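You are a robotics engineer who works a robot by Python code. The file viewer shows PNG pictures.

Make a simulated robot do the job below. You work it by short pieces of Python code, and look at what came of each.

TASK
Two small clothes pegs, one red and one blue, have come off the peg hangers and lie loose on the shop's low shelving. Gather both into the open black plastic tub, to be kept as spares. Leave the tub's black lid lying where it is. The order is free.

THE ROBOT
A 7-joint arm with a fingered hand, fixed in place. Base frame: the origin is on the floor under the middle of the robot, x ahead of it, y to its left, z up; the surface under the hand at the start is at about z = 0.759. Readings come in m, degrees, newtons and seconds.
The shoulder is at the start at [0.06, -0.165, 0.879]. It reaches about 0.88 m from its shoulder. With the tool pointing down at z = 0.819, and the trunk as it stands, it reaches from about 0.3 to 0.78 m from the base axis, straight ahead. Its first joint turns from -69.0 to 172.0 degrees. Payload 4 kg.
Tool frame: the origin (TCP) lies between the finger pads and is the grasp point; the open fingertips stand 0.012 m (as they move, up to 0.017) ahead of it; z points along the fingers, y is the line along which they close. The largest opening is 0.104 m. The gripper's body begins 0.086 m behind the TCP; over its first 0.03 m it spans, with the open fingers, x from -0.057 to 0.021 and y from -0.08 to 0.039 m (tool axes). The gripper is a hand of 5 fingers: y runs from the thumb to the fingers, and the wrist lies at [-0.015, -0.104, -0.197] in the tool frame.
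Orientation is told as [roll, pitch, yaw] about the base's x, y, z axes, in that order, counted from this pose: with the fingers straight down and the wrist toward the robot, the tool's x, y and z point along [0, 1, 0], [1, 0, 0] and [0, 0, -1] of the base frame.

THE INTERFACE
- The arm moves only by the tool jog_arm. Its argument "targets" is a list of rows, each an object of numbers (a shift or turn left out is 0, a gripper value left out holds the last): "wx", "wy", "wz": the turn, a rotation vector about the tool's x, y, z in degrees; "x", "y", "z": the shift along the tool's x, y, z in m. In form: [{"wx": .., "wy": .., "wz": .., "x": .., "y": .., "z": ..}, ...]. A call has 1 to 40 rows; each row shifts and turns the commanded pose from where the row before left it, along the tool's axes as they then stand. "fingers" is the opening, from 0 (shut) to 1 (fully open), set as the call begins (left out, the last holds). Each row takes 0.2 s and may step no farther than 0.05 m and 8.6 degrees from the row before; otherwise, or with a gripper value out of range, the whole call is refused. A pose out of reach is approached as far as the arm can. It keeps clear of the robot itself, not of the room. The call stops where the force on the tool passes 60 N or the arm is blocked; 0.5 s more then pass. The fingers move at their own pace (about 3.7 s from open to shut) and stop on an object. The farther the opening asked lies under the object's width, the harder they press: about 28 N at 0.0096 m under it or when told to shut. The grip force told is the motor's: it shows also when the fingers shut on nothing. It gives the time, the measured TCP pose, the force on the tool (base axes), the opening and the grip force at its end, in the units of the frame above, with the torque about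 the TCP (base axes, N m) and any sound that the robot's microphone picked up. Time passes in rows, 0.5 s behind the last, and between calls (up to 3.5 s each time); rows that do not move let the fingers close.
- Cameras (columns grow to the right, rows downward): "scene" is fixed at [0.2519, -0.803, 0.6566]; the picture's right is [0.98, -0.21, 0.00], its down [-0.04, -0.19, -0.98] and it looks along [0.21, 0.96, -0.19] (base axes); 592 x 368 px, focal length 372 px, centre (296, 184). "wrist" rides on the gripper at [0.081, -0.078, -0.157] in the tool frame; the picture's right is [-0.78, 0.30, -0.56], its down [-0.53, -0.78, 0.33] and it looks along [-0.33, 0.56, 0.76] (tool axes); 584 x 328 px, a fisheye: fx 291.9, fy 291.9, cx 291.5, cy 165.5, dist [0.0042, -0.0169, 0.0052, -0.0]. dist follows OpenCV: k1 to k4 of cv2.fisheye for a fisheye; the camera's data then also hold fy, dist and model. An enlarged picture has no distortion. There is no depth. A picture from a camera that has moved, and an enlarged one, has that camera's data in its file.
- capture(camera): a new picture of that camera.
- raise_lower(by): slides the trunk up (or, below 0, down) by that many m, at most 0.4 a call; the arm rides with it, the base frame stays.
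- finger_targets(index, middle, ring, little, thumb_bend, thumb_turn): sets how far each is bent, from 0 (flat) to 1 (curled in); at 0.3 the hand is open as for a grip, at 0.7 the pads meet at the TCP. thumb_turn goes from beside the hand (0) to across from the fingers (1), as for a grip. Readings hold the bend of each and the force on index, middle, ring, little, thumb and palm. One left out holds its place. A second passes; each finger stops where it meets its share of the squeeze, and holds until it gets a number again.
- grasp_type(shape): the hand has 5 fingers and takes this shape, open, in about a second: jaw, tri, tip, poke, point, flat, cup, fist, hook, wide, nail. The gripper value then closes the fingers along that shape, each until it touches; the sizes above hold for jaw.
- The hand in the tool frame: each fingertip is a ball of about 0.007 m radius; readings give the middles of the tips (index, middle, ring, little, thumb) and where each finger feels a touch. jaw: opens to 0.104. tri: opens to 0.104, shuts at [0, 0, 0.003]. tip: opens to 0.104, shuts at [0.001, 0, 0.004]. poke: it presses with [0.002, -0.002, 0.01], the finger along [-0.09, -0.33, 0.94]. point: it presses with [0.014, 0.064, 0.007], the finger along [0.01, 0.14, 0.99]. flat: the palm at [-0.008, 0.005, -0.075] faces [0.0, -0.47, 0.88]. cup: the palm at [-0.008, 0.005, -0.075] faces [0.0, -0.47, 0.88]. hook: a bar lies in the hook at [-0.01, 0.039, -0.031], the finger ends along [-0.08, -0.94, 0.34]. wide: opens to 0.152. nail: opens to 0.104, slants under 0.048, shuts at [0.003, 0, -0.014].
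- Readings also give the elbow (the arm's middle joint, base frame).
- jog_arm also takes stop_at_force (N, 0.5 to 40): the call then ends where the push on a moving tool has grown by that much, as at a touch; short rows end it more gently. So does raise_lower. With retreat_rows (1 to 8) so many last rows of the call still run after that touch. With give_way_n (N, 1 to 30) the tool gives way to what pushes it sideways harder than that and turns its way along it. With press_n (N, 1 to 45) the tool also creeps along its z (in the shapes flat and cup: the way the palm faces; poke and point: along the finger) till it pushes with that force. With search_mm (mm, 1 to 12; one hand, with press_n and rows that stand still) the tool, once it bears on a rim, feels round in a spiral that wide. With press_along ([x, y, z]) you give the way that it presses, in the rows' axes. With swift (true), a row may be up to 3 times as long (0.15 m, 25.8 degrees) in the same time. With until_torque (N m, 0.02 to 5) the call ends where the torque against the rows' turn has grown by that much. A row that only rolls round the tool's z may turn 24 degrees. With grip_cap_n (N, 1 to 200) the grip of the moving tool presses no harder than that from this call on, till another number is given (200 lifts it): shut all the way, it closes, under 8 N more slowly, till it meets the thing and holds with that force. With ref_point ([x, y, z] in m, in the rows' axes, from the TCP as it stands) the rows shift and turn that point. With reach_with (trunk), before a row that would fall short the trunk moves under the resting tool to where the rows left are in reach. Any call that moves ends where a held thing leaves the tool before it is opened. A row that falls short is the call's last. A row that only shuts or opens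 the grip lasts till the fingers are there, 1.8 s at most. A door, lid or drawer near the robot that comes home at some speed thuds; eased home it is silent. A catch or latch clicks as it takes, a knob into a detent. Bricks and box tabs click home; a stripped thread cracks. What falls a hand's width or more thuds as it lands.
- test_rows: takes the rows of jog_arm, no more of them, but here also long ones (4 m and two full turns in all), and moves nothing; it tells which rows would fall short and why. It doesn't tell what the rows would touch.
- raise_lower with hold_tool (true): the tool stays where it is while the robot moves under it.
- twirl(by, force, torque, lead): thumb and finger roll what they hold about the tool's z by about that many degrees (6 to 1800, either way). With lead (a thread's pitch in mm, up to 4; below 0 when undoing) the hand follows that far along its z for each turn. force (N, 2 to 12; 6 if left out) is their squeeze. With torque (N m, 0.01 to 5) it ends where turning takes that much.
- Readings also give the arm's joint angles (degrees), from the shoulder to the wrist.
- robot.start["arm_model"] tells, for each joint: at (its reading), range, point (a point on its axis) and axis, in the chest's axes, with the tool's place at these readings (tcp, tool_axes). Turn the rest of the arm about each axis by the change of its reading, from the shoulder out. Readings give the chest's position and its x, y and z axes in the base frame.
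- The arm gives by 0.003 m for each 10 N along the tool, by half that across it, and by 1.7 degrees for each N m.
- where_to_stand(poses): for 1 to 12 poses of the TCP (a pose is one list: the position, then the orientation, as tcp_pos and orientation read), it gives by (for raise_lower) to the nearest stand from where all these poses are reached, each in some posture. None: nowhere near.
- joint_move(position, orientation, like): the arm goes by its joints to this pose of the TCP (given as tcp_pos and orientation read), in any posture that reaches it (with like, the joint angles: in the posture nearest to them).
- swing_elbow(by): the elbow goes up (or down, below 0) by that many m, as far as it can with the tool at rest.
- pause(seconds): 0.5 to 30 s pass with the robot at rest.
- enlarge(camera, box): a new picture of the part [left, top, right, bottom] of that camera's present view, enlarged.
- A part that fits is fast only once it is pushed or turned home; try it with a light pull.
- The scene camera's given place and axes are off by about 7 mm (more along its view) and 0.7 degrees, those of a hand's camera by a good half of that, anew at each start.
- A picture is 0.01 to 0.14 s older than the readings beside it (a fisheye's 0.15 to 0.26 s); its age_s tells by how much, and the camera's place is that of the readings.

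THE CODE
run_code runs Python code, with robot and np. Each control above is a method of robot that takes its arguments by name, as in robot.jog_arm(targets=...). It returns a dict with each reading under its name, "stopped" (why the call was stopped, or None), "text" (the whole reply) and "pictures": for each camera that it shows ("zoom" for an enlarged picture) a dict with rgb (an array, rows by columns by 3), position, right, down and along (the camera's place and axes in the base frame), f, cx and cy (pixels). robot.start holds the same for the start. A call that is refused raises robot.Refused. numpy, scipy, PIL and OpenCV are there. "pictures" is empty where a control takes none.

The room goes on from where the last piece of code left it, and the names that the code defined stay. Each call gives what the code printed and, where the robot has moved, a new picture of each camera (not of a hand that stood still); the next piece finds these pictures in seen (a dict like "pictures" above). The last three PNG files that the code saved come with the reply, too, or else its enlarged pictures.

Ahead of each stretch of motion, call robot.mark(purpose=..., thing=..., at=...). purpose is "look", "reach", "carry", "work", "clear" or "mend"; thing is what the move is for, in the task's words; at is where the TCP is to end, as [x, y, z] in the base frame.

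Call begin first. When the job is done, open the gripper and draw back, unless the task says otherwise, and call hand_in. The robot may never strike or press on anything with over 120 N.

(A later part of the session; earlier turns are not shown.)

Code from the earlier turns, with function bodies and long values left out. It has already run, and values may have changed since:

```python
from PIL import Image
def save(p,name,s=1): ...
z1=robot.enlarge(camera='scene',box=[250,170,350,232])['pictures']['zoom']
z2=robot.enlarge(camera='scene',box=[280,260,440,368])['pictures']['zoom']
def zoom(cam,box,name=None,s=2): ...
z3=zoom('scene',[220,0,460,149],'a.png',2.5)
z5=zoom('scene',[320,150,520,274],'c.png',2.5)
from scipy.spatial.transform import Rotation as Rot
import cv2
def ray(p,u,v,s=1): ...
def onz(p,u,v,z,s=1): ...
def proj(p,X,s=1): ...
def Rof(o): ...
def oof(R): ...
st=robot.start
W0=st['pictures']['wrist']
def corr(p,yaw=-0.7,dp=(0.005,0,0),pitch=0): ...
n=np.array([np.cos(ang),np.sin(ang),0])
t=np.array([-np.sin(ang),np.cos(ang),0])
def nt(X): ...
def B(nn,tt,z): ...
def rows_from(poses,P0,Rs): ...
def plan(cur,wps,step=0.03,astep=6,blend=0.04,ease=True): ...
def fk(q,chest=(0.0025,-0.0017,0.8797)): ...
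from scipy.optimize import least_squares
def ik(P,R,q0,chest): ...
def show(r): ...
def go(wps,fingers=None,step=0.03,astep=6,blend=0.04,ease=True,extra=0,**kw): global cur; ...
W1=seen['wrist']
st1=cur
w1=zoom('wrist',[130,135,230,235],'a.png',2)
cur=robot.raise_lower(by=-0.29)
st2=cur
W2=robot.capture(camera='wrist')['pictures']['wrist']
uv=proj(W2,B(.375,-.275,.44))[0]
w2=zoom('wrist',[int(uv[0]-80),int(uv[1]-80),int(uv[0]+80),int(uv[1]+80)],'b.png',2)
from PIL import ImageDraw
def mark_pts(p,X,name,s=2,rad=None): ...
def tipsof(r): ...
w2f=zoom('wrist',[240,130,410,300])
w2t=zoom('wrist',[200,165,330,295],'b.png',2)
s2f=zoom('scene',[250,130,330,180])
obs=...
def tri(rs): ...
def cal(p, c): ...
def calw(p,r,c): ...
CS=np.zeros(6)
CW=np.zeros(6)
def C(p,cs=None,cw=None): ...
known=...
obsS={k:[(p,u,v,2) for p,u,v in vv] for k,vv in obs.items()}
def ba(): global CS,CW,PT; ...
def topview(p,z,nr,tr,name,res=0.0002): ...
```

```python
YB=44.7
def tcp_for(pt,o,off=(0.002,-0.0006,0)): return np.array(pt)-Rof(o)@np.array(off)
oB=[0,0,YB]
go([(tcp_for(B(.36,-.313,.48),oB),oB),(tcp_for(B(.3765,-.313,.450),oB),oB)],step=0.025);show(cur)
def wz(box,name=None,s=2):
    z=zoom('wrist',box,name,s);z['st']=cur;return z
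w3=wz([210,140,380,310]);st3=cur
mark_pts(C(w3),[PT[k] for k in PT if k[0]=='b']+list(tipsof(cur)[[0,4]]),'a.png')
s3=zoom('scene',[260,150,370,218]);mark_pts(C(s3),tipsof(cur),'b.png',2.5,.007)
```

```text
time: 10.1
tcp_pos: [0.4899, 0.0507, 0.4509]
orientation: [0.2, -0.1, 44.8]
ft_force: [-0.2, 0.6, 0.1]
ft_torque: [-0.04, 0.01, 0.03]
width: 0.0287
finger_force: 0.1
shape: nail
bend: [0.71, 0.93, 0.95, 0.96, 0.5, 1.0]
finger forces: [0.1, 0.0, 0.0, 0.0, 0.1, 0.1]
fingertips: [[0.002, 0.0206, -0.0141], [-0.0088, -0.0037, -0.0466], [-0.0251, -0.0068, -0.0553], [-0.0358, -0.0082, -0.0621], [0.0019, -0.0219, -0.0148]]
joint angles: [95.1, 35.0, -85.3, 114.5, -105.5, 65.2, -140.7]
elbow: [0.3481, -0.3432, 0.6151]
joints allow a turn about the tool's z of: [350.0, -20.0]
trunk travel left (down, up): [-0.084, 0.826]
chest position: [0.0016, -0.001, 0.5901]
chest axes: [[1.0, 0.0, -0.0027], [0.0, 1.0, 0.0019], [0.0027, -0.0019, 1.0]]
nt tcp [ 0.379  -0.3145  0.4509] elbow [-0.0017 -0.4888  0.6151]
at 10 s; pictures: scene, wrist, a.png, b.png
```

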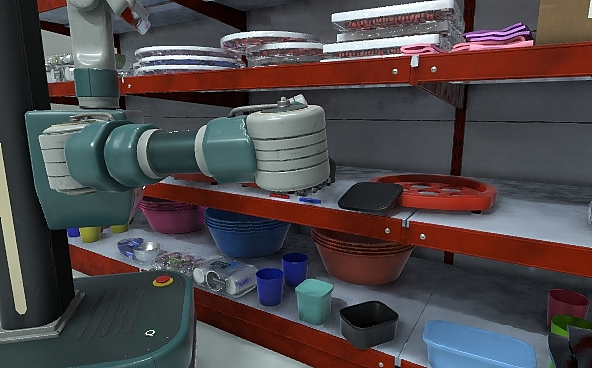

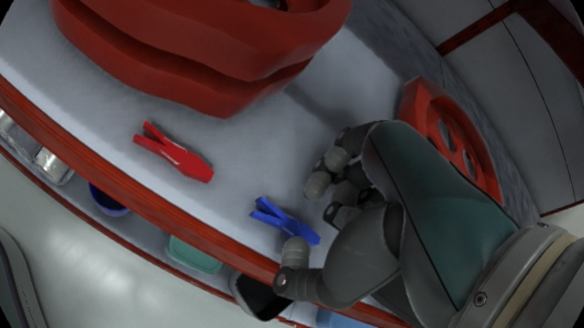

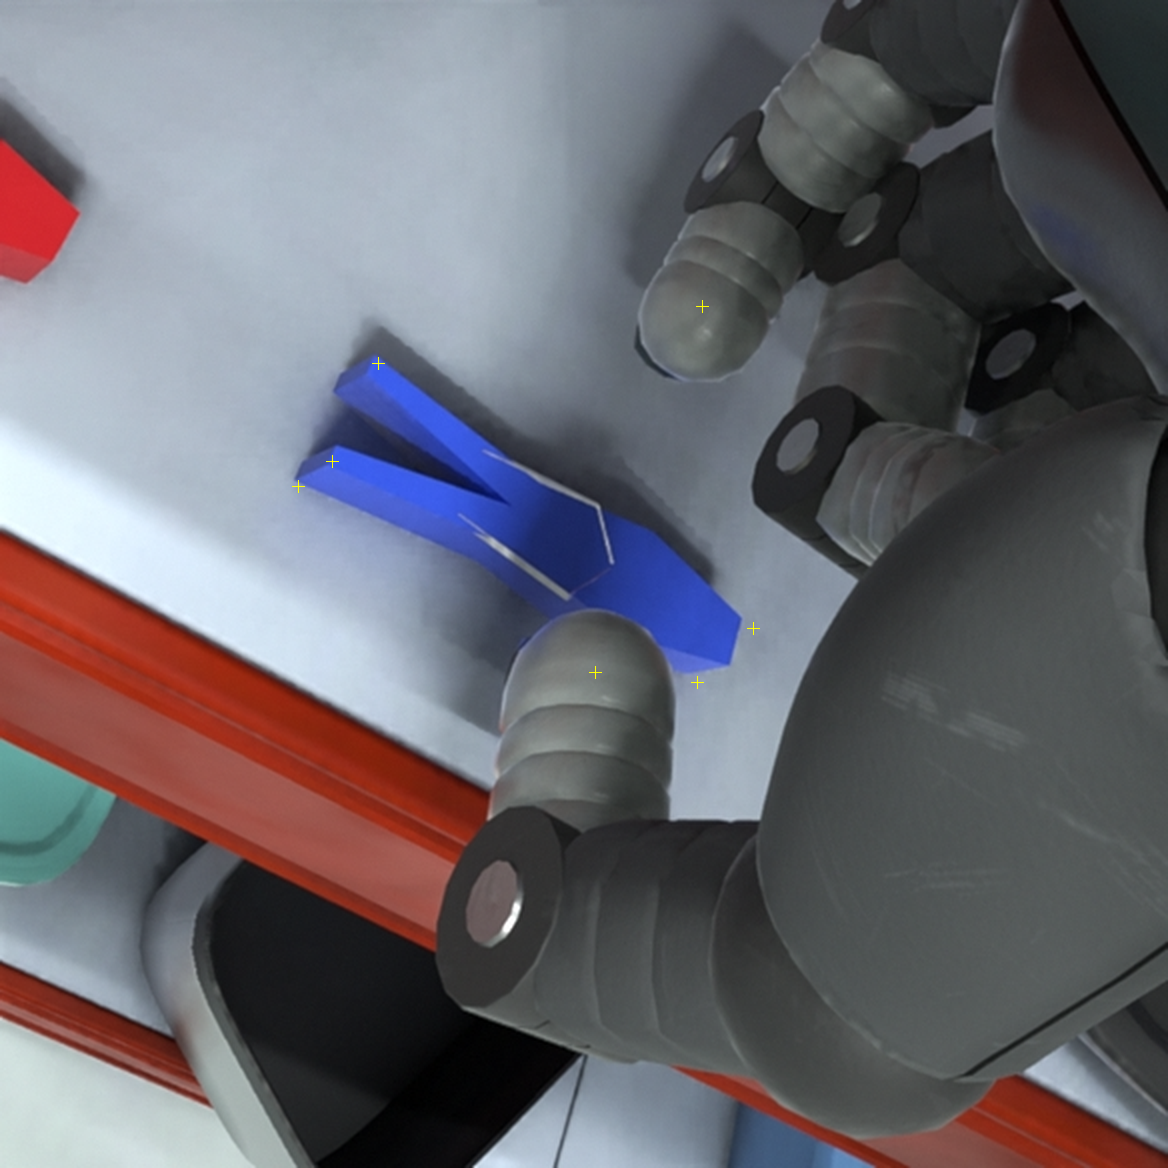

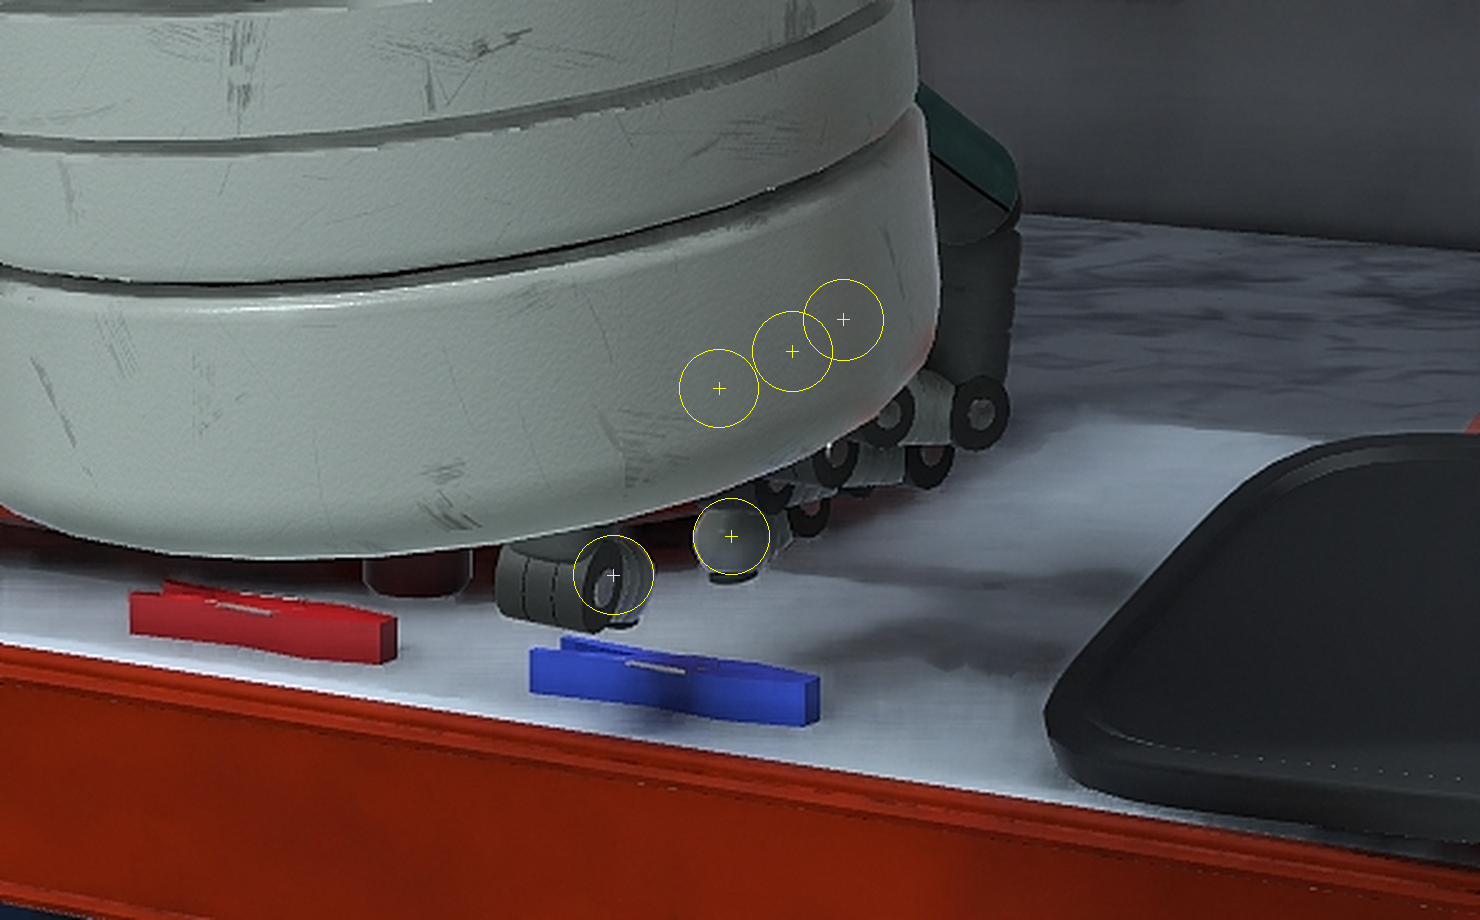

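```python
W3=seen['wrist'];W3['st']=cur
w3r=wz([110,30,290,210],'c.png')
for k,uv in dict(bA=(296,478),bC=(378,357),bE=(742,619)).items(): obsS[k].append((w3,*uv,2))
known.append((s3,tipsof(st3)[0],730,537,2.5,.0007))
ba()
pc=(PT['bA']+PT['bC']+PT['bD']+PT['bE'])/4;print(nt(pc));ZS=PT['bA'][2]
g=pc+t*0.002;g[2]=ZS-0.006+0.004
go([(tcp_for(g,oB),oB)],step=0.006,ease=False,stop_at_force=4);show(cur)
cur=robot.jog_arm(targets=[dict(z=0.0)]*5,press_n=3);show(cur)
w4=wz([210,140,380,310],'a.png')
s4=zoom('scene',[260,150,370,218],'b.png',2.5)
```

```text
8.593466398159453 [0.0023 0.0144 0.0011 0.0026 0.0016 0.004 ] [-0.0072  0.0005 -0.0081  0.0038 -0.0015  0.001 ]
rA [ 0.3718 -0.1971  0.4381]
rB [ 0.3722 -0.1971  0.4461]
rC [ 0.3848 -0.1972  0.4461]
rD [ 0.3749 -0.2519  0.4382]
rE [ 0.3804 -0.2521  0.4463]
bA [ 0.3709 -0.287   0.4381]
bB [ 0.3716 -0.2867  0.4461]
bC [ 0.384  -0.2873  0.4461]
bD [ 0.3739 -0.3419  0.4381]
bE [ 0.3797 -0.3417  0.446 ]
tr1 [ 0.4147 -0.2399  0.4526]
tr2 [ 0.4168 -0.2372  0.4923]
[ 0.3771 -0.3145  0.4421]
time: 11.2
tcp_pos: [0.4881, 0.0496, 0.4365]
orientation: [0.2, -0.2, 44.7]
ft_force: [0.7, 0.1, 0.2]
ft_torque: [-0.01, 0.01, -0.02]
width: 0.0287
finger_force: 0.1
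shape: nail
bend: [0.71, 0.93, 0.95, 0.96, 0.5, 1.0]
finger forces: [0.0, 0.1, 0.1, 0.0, 0.0, 0.1]
fingertips: [[0.002, 0.0206, -0.0141], [-0.0088, -0.0037, -0.0466], [-0.0251, -0.0068, -0.0553], [-0.0358, -0.0082, -0.0621], [0.0019, -0.0219, -0.0148]]
joint angles: [93.6, 35.4, -86.2, 115.2, -107.7, 64.2, -140.1]
elbow: [0.3483, -0.3479, 0.6097]
joints allow a turn about the tool's z of: [350.0, -20.0]
trunk travel left (down, up): [-0.084, 0.826]
chest position: [0.0016, -0.001, 0.5901]
chest axes: [[1.0, 0.0, -0.0026], [0.0, 1.0, 0.0019], [0.0026, -0.0019, 1.0]]
nt tcp [ 0.3769 -0.314   0.4365] elbow [-0.0049 -0.4923  0.6097]
time: 12.7
tcp_pos: [0.4884, 0.0494, 0.4299]
orientation: [0.1, 0.1, 44.3]
ft_force: [-0.2, 0.3, 2.7]
mean force: [0.11, -0.12, 0.76]
ft_torque: [0.04, 0.01, 0.05]
width: 0.0289
finger_force: 0.0
shape: nail
bend: [0.71, 0.93, 0.95, 0.96, 0.5, 1.0]
finger forces: [2.2, 0.0, 0.0, 0.0, 0.5, 0.0]
fingertips: [[0.002, 0.0206, -0.0141], [-0.0088, -0.0037, -0.0466], [-0.0251, -0.0068, -0.0553], [-0.0358, -0.0082, -0.0621], [0.0019, -0.0219, -0.0148]]
touch: [[0.0063, 0.0169, -0.0069], -, -, -, [0.0024, -0.0235, -0.0075]]
joint angles: [93.2, 35.2, -86.6, 115.2, -108.5, 64.3, -139.5]
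elbow: [0.3494, -0.3443, 0.6063]
joints allow a turn about the tool's z of: [350.0, -20.0]
trunk travel left (down, up): [-0.084, 0.826]
chest position: [0.0014, -0.001, 0.5901]
chest axes: [[1.0, 0.0001, -0.0024], [-0.0001, 1.0, 0.0018], [0.0024, -0.0018, 1.0]]
nt tcp [ 0.377  -0.3144  0.4299] elbow [-0.0015 -0.4905  0.6063]
at 13 s; pictures: scene, wrist, c.png, a.png, b.png
```

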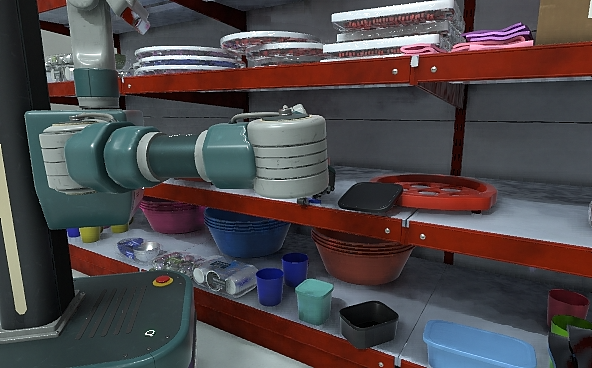

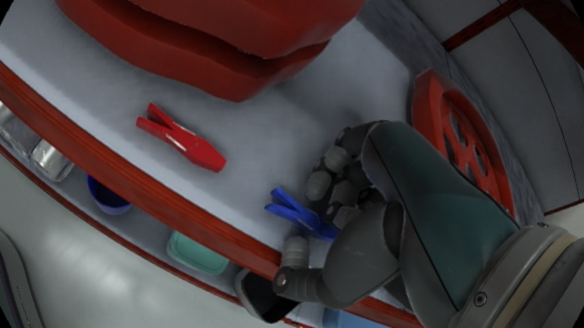

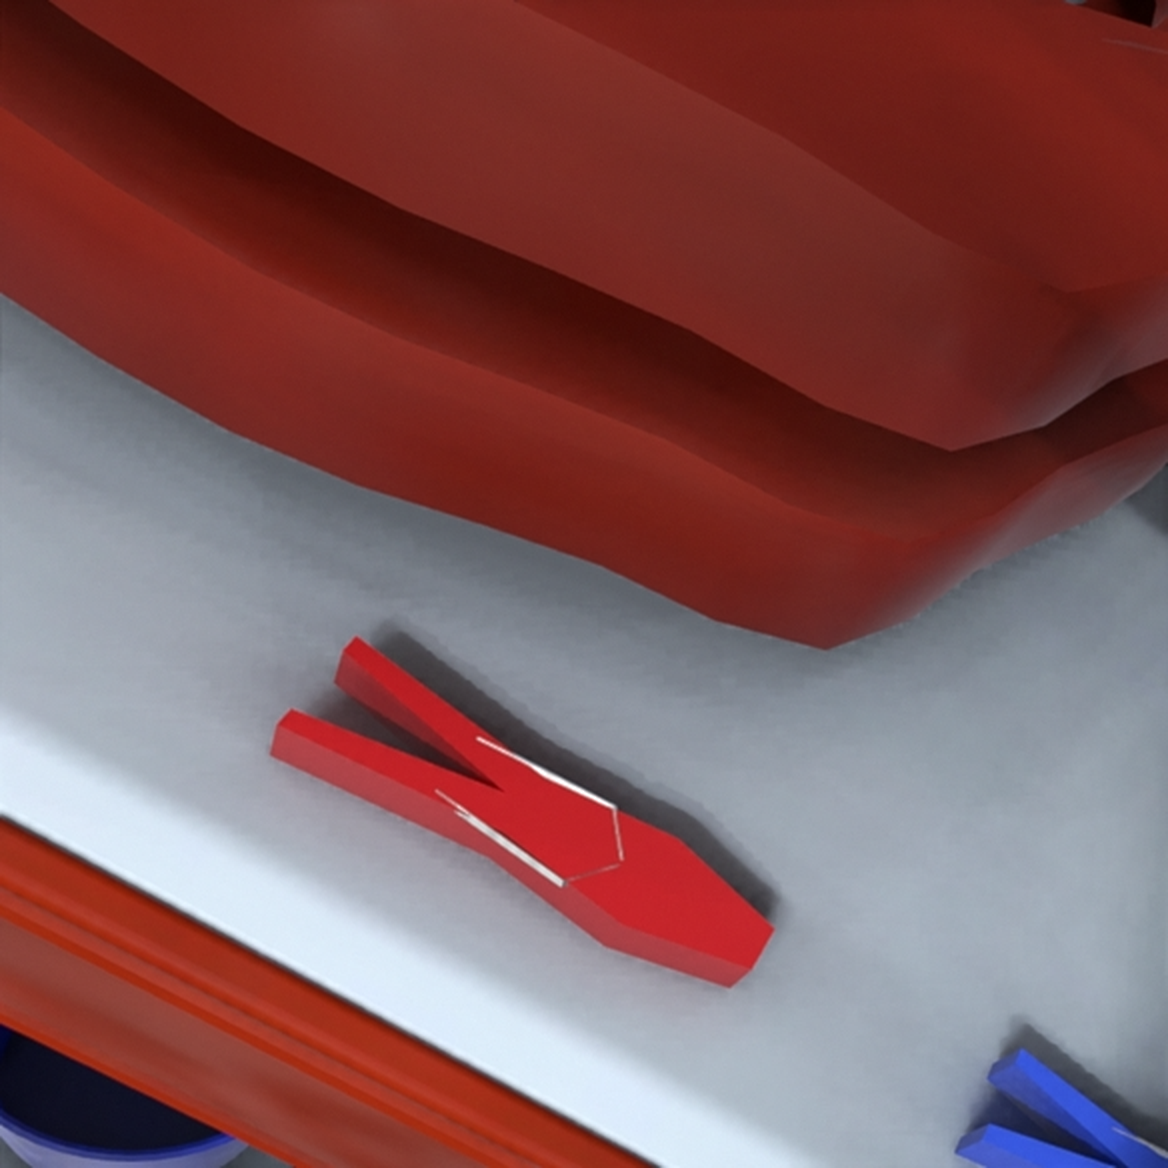

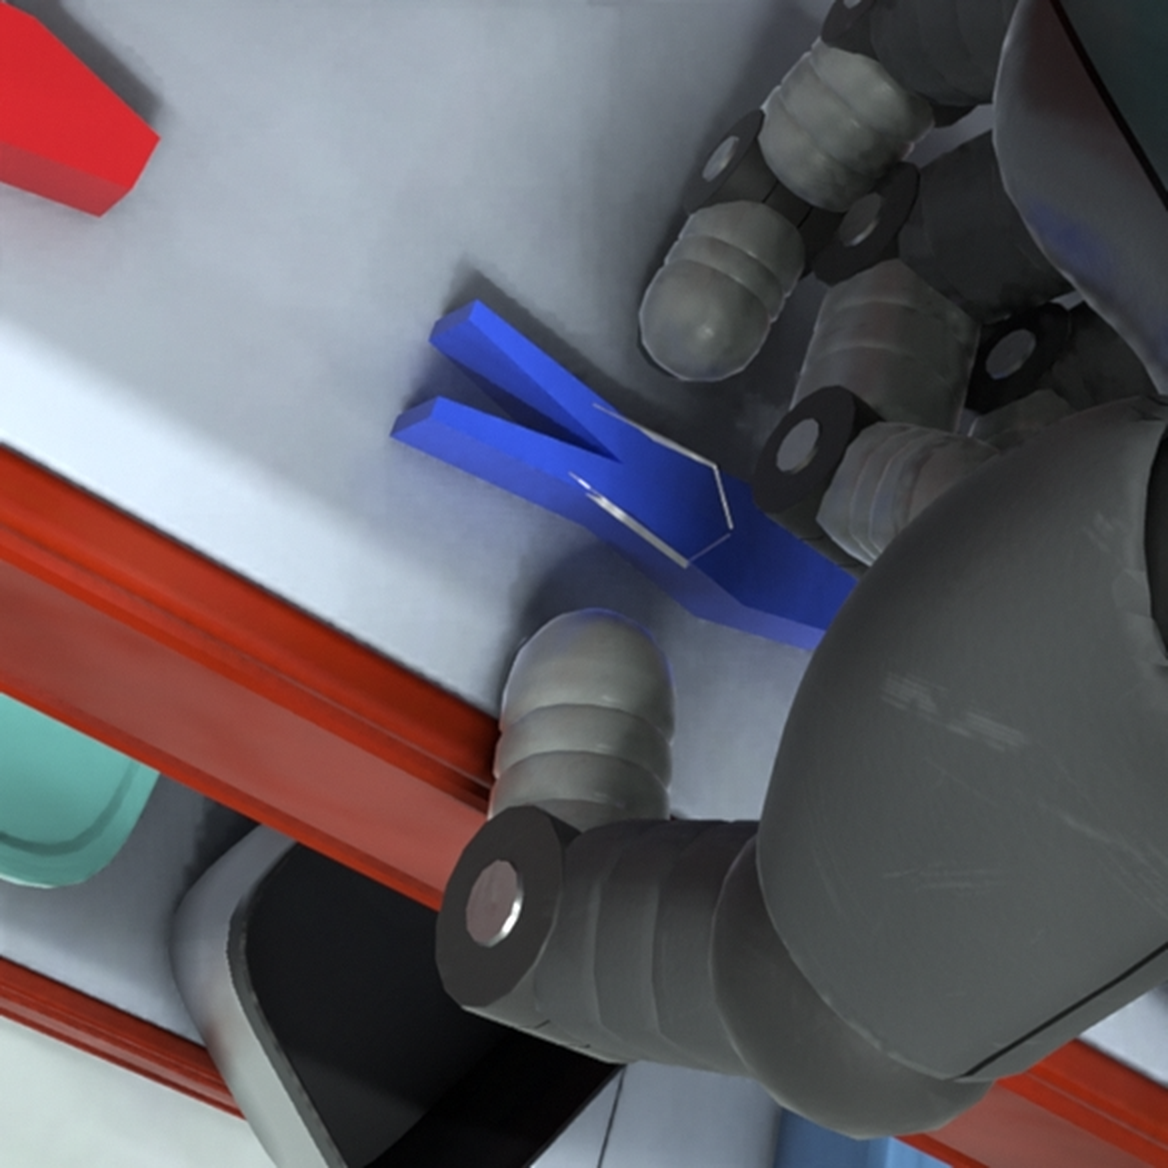

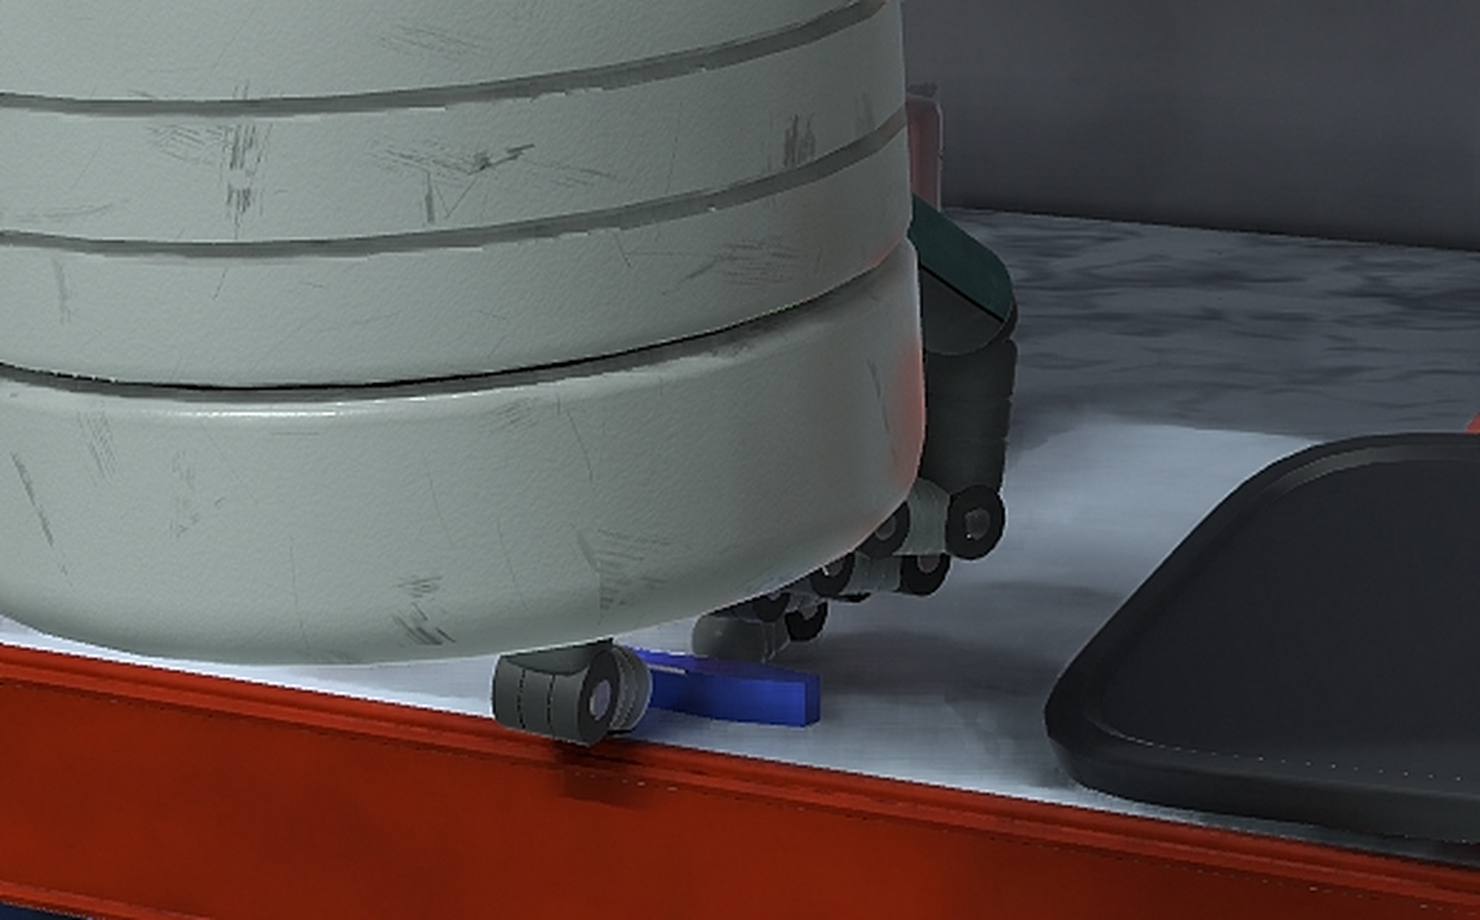

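```python
st4=cur;W4=seen['wrist'];W4['st']=cur
cur=robot.jog_arm(targets=[dict(z=0.0)]*2,fingers=0.0,grip_cap_n=5,press_n=3);show(cur)
if cur['finger_force']<3:
    cur=robot.jog_arm(targets=[dict(z=0.0)]*4);show(cur)
w5=wz([210,140,380,310],'c.png')
if cur['finger_force']>=3 and cur['width']>0.004:
    robot.mark(purpose='carry',thing='blue clothes peg',at=[float(v) for v in B(.392,-.463,.135)])
    cur=robot.jog_arm(targets=[dict(z=-0.008)]*4);show(cur)
w6=wz([210,140,380,310],'a.png')
s6=zoom('scene',[260,150,370,218],'b.png',2.5);st6=cur
```

```text
time: 14.8
tcp_pos: [0.4883, 0.0493, 0.4304]
orientation: [0.0, 0.1, 44.2]
ft_force: [2.1, -0.3, 3.8]
mean force: [1.15, 0.13, 3.2]
ft_torque: [0.04, 0.0, 0.05]
width: 0.0052
finger_force: 5.4
shape: nail
bend: [0.75, 0.97, 0.99, 1.0, 0.5, 1.0]
finger forces: [6.6, 0.0, 0.0, 0.1, 4.0, 0.0]
fingertips: [[0.004, 0.008, -0.0141], [-0.0085, -0.0029, -0.054], [-0.0237, -0.0071, -0.0609], [-0.0358, -0.0069, -0.0669], [0.0029, -0.0137, -0.0151]]
touch: [[0.004, 0.0064, -0.0086], -, -, -, [0.0008, -0.0064, -0.0117]]
joint angles: [93.3, 35.2, -86.6, 115.2, -108.5, 64.4, -139.3]
elbow: [0.346, -0.3432, 0.607]
joints allow a turn about the tool's z of: [350.0, -20.0]
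trunk travel left (down, up): [-0.084, 0.826]
chest position: [0.0014, -0.0011, 0.5901]
chest axes: [[1.0, -0.0001, -0.0024], [0.0001, 1.0, 0.0019], [0.0024, -0.0019, 1.0]]
nt tcp [ 0.3769 -0.3144  0.4304] elbow [-0.0031 -0.4873  0.607 ]
time: 16.0
tcp_pos: [0.4876, 0.0492, 0.4612]
orientation: [0.0, 0.2, 44.3]
ft_force: [-0.5, 0.7, 0.6]
ft_torque: [-0.01, -0.03, -0.01]
width: 0.0051
finger_force: 3.0
shape: nail
bend: [0.75, 0.97, 0.99, 1.0, 0.5, 1.0]
finger forces: [2.1, 0.1, 0.0, 0.1, 2.1, 0.0]
fingertips: [[0.0041, 0.0077, -0.0135], [-0.0084, -0.0033, -0.0538], [-0.0253, -0.0044, -0.0612], [-0.0369, -0.007, -0.0666], [0.0029, -0.0137, -0.0151]]
touch: [[0.0019, 0.0019, -0.0132], -, -, -, [0.0016, -0.0061, -0.013]]
joint angles: [96.2, 34.7, -84.3, 114.3, -104.3, 66.9, -140.5]
elbow: [0.3489, -0.342, 0.6213]
joints allow a turn about the tool's z of: [350.0, -20.0]
trunk travel left (down, up): [-0.085, 0.825]
chest position: [0.0015, -0.001, 0.5901]
chest axes: [[1.0, 0.0, -0.0026], [0.0, 1.0, 0.0018], [0.0026, -0.0018, 1.0]]
nt tcp [ 0.3763 -0.314   0.4612] elbow [-0.0002 -0.4886  0.6213]
at 16 s; pictures: scene, wrist, c.png, a.png, b.png
```

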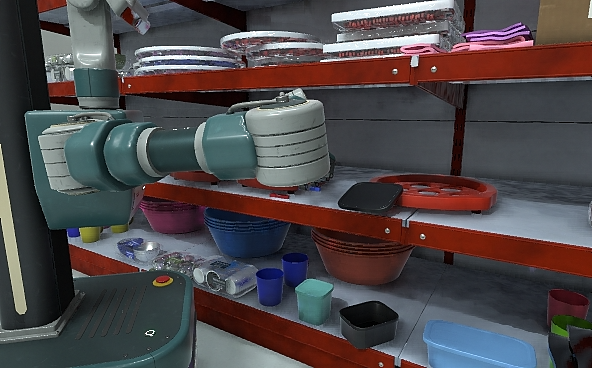

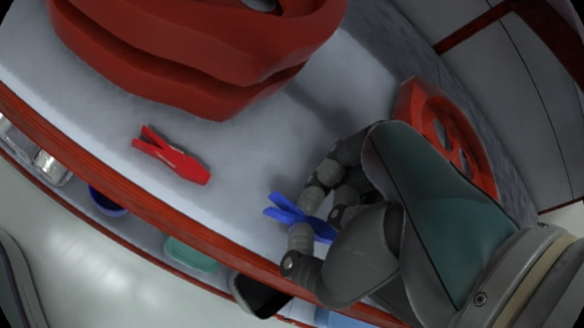

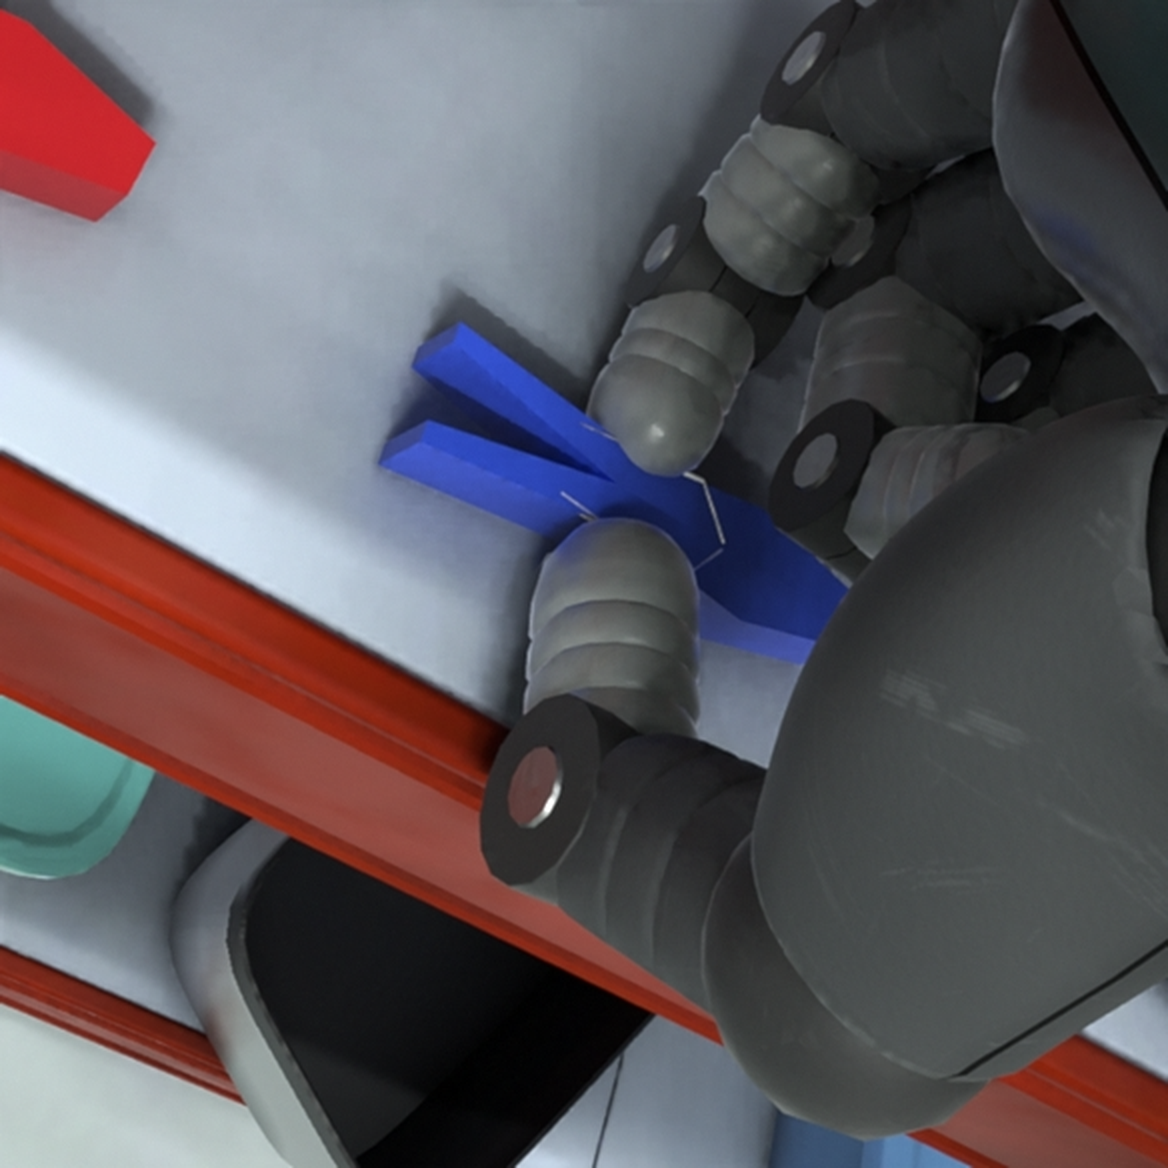

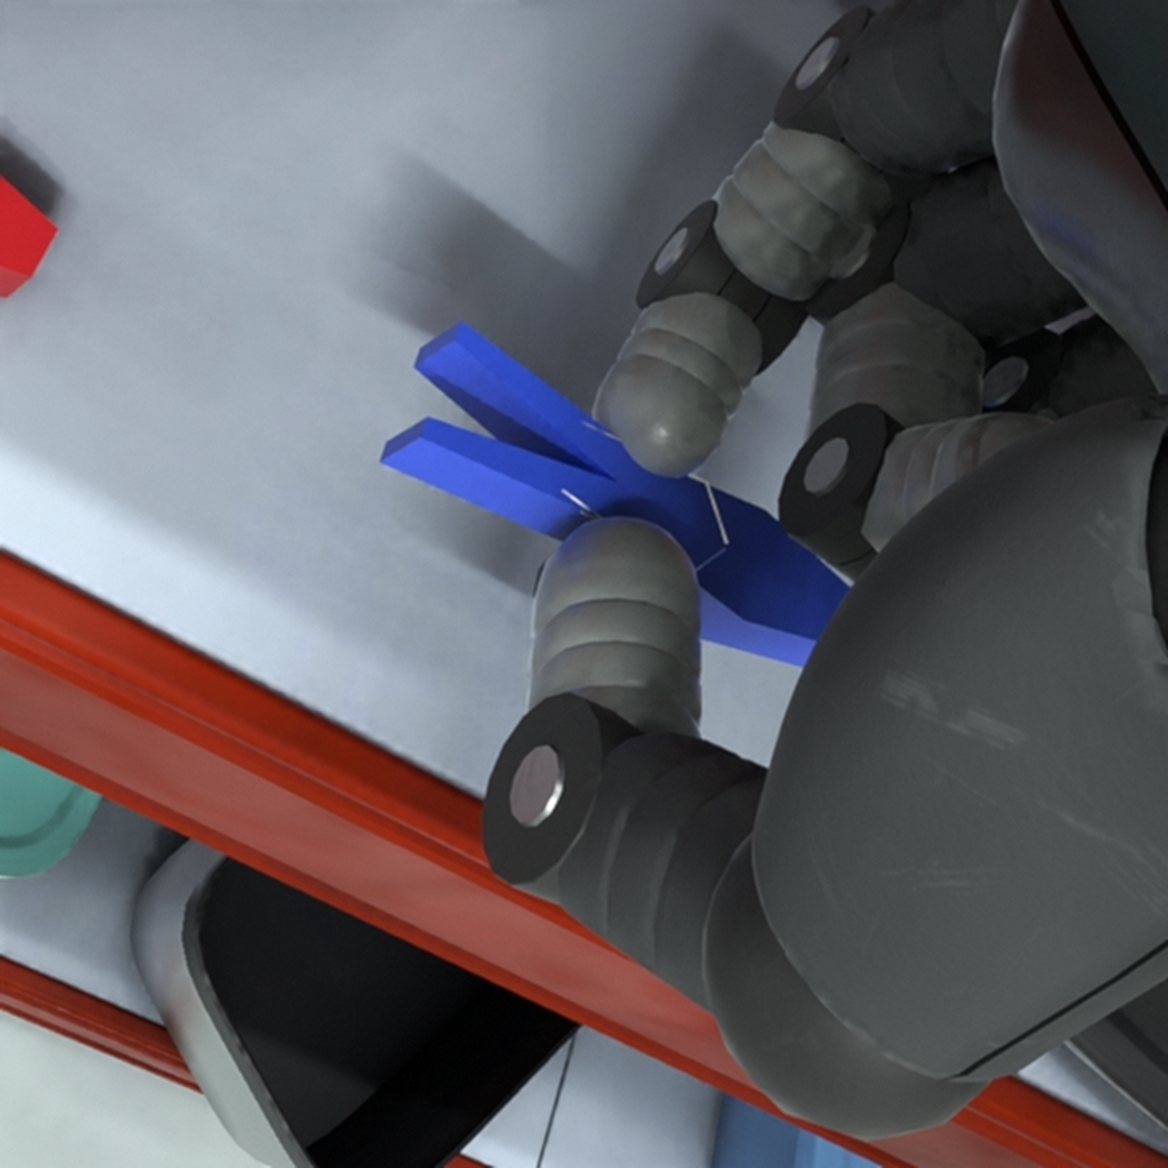

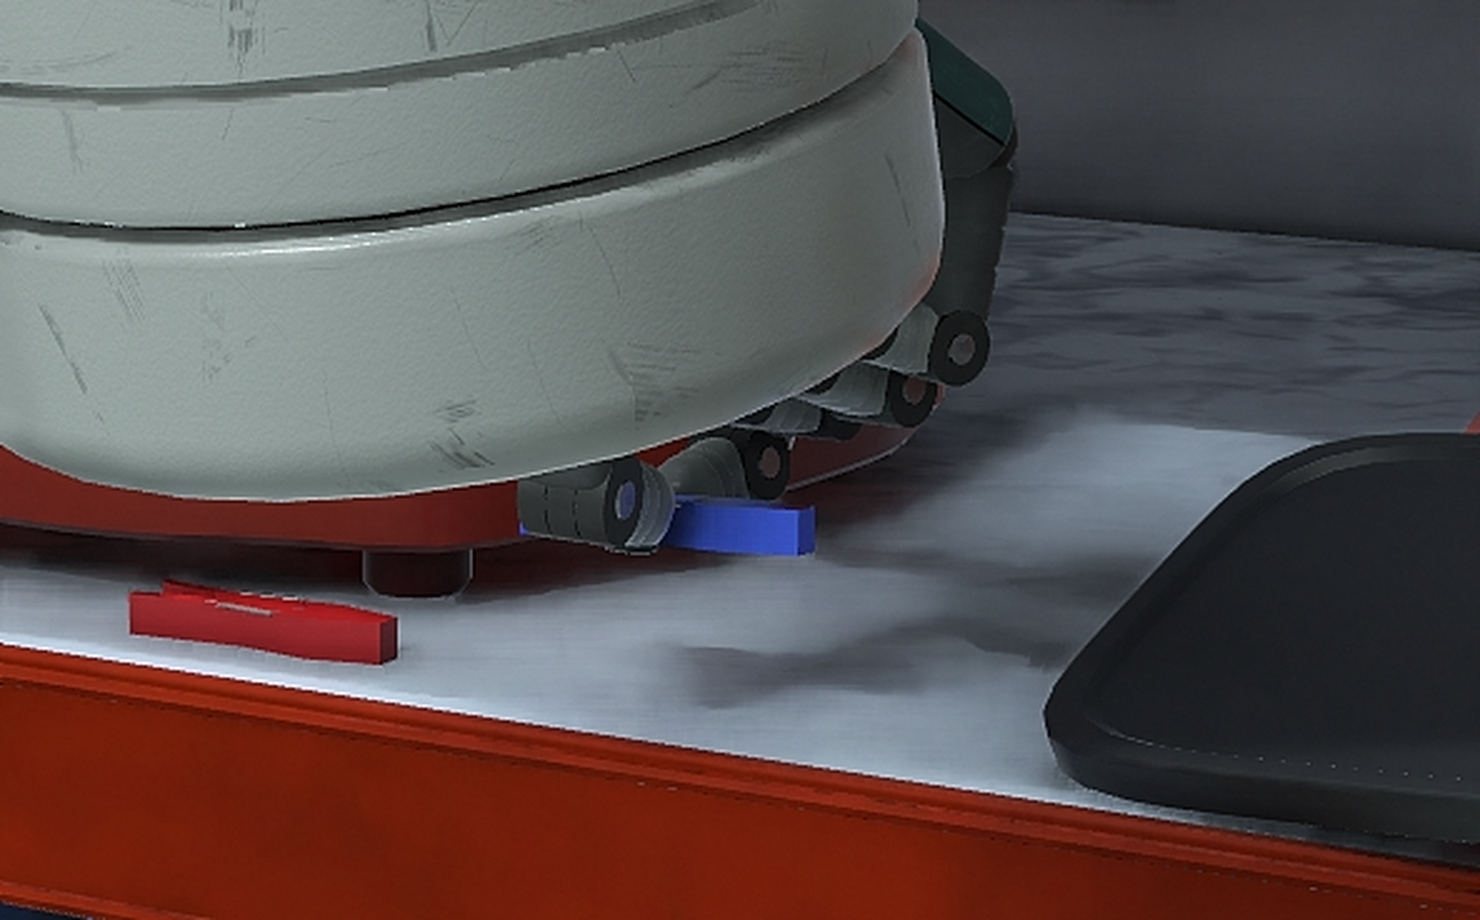

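```python
topview(C(z2),.178,(.29,.48),(-.57,-.35),'a.png')
topview(C(w2t),.178,(.29,.48),(-.57,-.35),'b.png')
# lip heights, from the front plane n=0.349
def onn(p,u,v,nn,s):
    o,d=ray(C(p),u,v,s);return o+d*(nn-o@n)/(d@n)
print('mid lip top',nt(onz(C(z5),637,518,.437,2.5)))
nn=nt(onz(C(z5),637,518,.437,2.5))[0]
print('mid lip bottom',nt(onn(z5,597,690,nn-.004,2.5)),'low top',nt(onn(z2,850,665,nn,2)),'top lip bottom',nt(onn(z3,1165,513,nn-.004,2.5)))
print('green top',nt(onn(z2,320,255,.36,2)))
def check(wps,**kw):
    rows,poses=plan(cur,wps,**kw);print(len(rows),robot.test_rows(targets=rows)['text'])
    q=np.array(cur['joint angles']);ch=np.array(cur['chest position'])
    for Pn,Rn in poses:
        q=ik(Pn,Rn,q,ch);pts=fk(q,ch)[2];print(q.round(0),'tcp',nt(Pn).round(3),'el',nt(pts[3]).round(3),'wr',nt(pts[5]).round(3),'cam',nt(Pn+Rn@[.081,-.078,-.157]).round(3))
oT=[0,-10,15]
wps=[(B(.265,-.35,.468),[0,-2,34]),(B(.275,-.425,.255),[0,-10,18]),(B(.395,-.46,.2),oT)]
check(wps)
```

```text
mid lip top [ 0.3517 -0.5533  0.437 ]
mid lip bottom [ 0.3477 -0.5461  0.3867] low top [ 0.3517 -0.5536  0.1204] top lip bottom [ 0.3477 -0.544   0.7084]
green top [ 0.36   -0.3538  0.2054]
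18 every row is in reach
fingertips at the last pose, as now bent (base frame): [[0.611, -0.034, 0.216], [0.597, -0.052, 0.254], [0.598, -0.068, 0.262], [0.598, -0.08, 0.266], [0.591, -0.041, 0.214]]
[  96.   37.  -84.  116. -105.   67. -140.] tcp [ 0.365 -0.318  0.462] el [-0.014 -0.491  0.622] wr [ 0.26  -0.328  0.659] cam [ 0.29  -0.233  0.619]
[  96.   41.  -84.  120. -105.   67. -138.] tcp [ 0.344 -0.324  0.463] el [-0.036 -0.495  0.622] wr [ 0.237 -0.331  0.66 ] cam [ 0.271 -0.238  0.62 ]
[  96.   46.  -84.  125. -106.   68. -135.] tcp [ 0.316 -0.334  0.465] el [-0.067 -0.497  0.621] wr [ 0.207 -0.335  0.66 ] cam [ 0.245 -0.243  0.62 ]
[  96.   51.  -83.  129. -106.   69. -134.] tcp [ 0.289 -0.343  0.465] el [-0.098 -0.497  0.619] wr [ 0.179 -0.339  0.659] cam [ 0.222 -0.249  0.62 ]
[  95.   55.  -84.  132. -109.   68. -132.] tcp [ 0.273 -0.352  0.455] el [-0.12  -0.495  0.613] wr [ 0.16  -0.343  0.648] cam [ 0.207 -0.255  0.609]
[  92.   57.  -85.  133. -114.   66. -130.] tcp [ 0.267 -0.362  0.435] el [-0.133 -0.494  0.601] wr [ 0.151 -0.348  0.626] cam [ 0.202 -0.262  0.587]
[  89.   58.  -87.  133. -121.   64. -127.] tcp [ 0.268 -0.372  0.407] el [-0.138 -0.493  0.587] wr [ 0.15  -0.352  0.596] cam [ 0.205 -0.268  0.557]
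[  85.   59.  -89.  133. -129.   62. -124.] tcp [ 0.269 -0.381  0.379] el [-0.142 -0.492  0.573] wr [ 0.149 -0.356  0.566] cam [ 0.207 -0.275  0.528]
[  80.   59.  -91.  132. -136.   60. -121.] tcp [ 0.27  -0.391  0.351] el [-0.145 -0.49   0.558] wr [ 0.148 -0.361  0.535] cam [ 0.21  -0.282  0.498]
[  76.   59.  -92.  130. -143.   58. -118.] tcp [ 0.272 -0.401  0.323] el [-0.146 -0.488  0.544] wr [ 0.147 -0.365  0.505] cam [ 0.213 -0.288  0.468]
[  72.   58.  -93.  128. -150.   56. -114.] tcp [ 0.273 -0.411  0.295] el [-0.147 -0.486  0.53 ] wr [ 0.147 -0.369  0.475] cam [ 0.216 -0.295  0.439]
[  68.   57.  -94.  124. -156.   55. -111.] tcp [ 0.278 -0.42   0.27 ] el [-0.143 -0.484  0.515] wr [ 0.15  -0.373  0.447] cam [ 0.223 -0.302  0.412]
[  66.   54.  -94.  120. -159.   53. -109.] tcp [ 0.292 -0.429  0.25 ] el [-0.129 -0.483  0.503] wr [ 0.164 -0.378  0.426] cam [ 0.239 -0.309  0.391]
[  66.   50.  -94.  115. -159.   53. -109.] tcp [ 0.316 -0.437  0.236] el [-0.106 -0.483  0.494] wr [ 0.188 -0.384  0.413] cam [ 0.263 -0.316  0.377]
[  65.   46.  -93.  109. -159.   52. -109.] tcp [ 0.342 -0.444  0.224] el [-0.081 -0.482  0.485] wr [ 0.215 -0.39   0.401] cam [ 0.29  -0.323  0.366]
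[  65.   41.  -93.  102. -158.   50. -109.] tcp [ 0.368 -0.452  0.213] el [-0.056 -0.479  0.477] wr [ 0.241 -0.397  0.389] cam [ 0.318 -0.33   0.354]
[  65.   38.  -93.   98. -158.   49. -109.] tcp [ 0.386 -0.457  0.204] el [-0.038 -0.475  0.472] wr [ 0.26  -0.401  0.38 ] cam [ 0.337 -0.335  0.345]
[  65.   37.  -93.   95. -158.   49. -109.] tcp [ 0.395 -0.46   0.2  ] el [-0.029 -0.473  0.47 ] wr [ 0.269 -0.403  0.376] cam [ 0.347 -0.337  0.341]
at 16 s; pictures: scene, wrist, a.png, b.png
```

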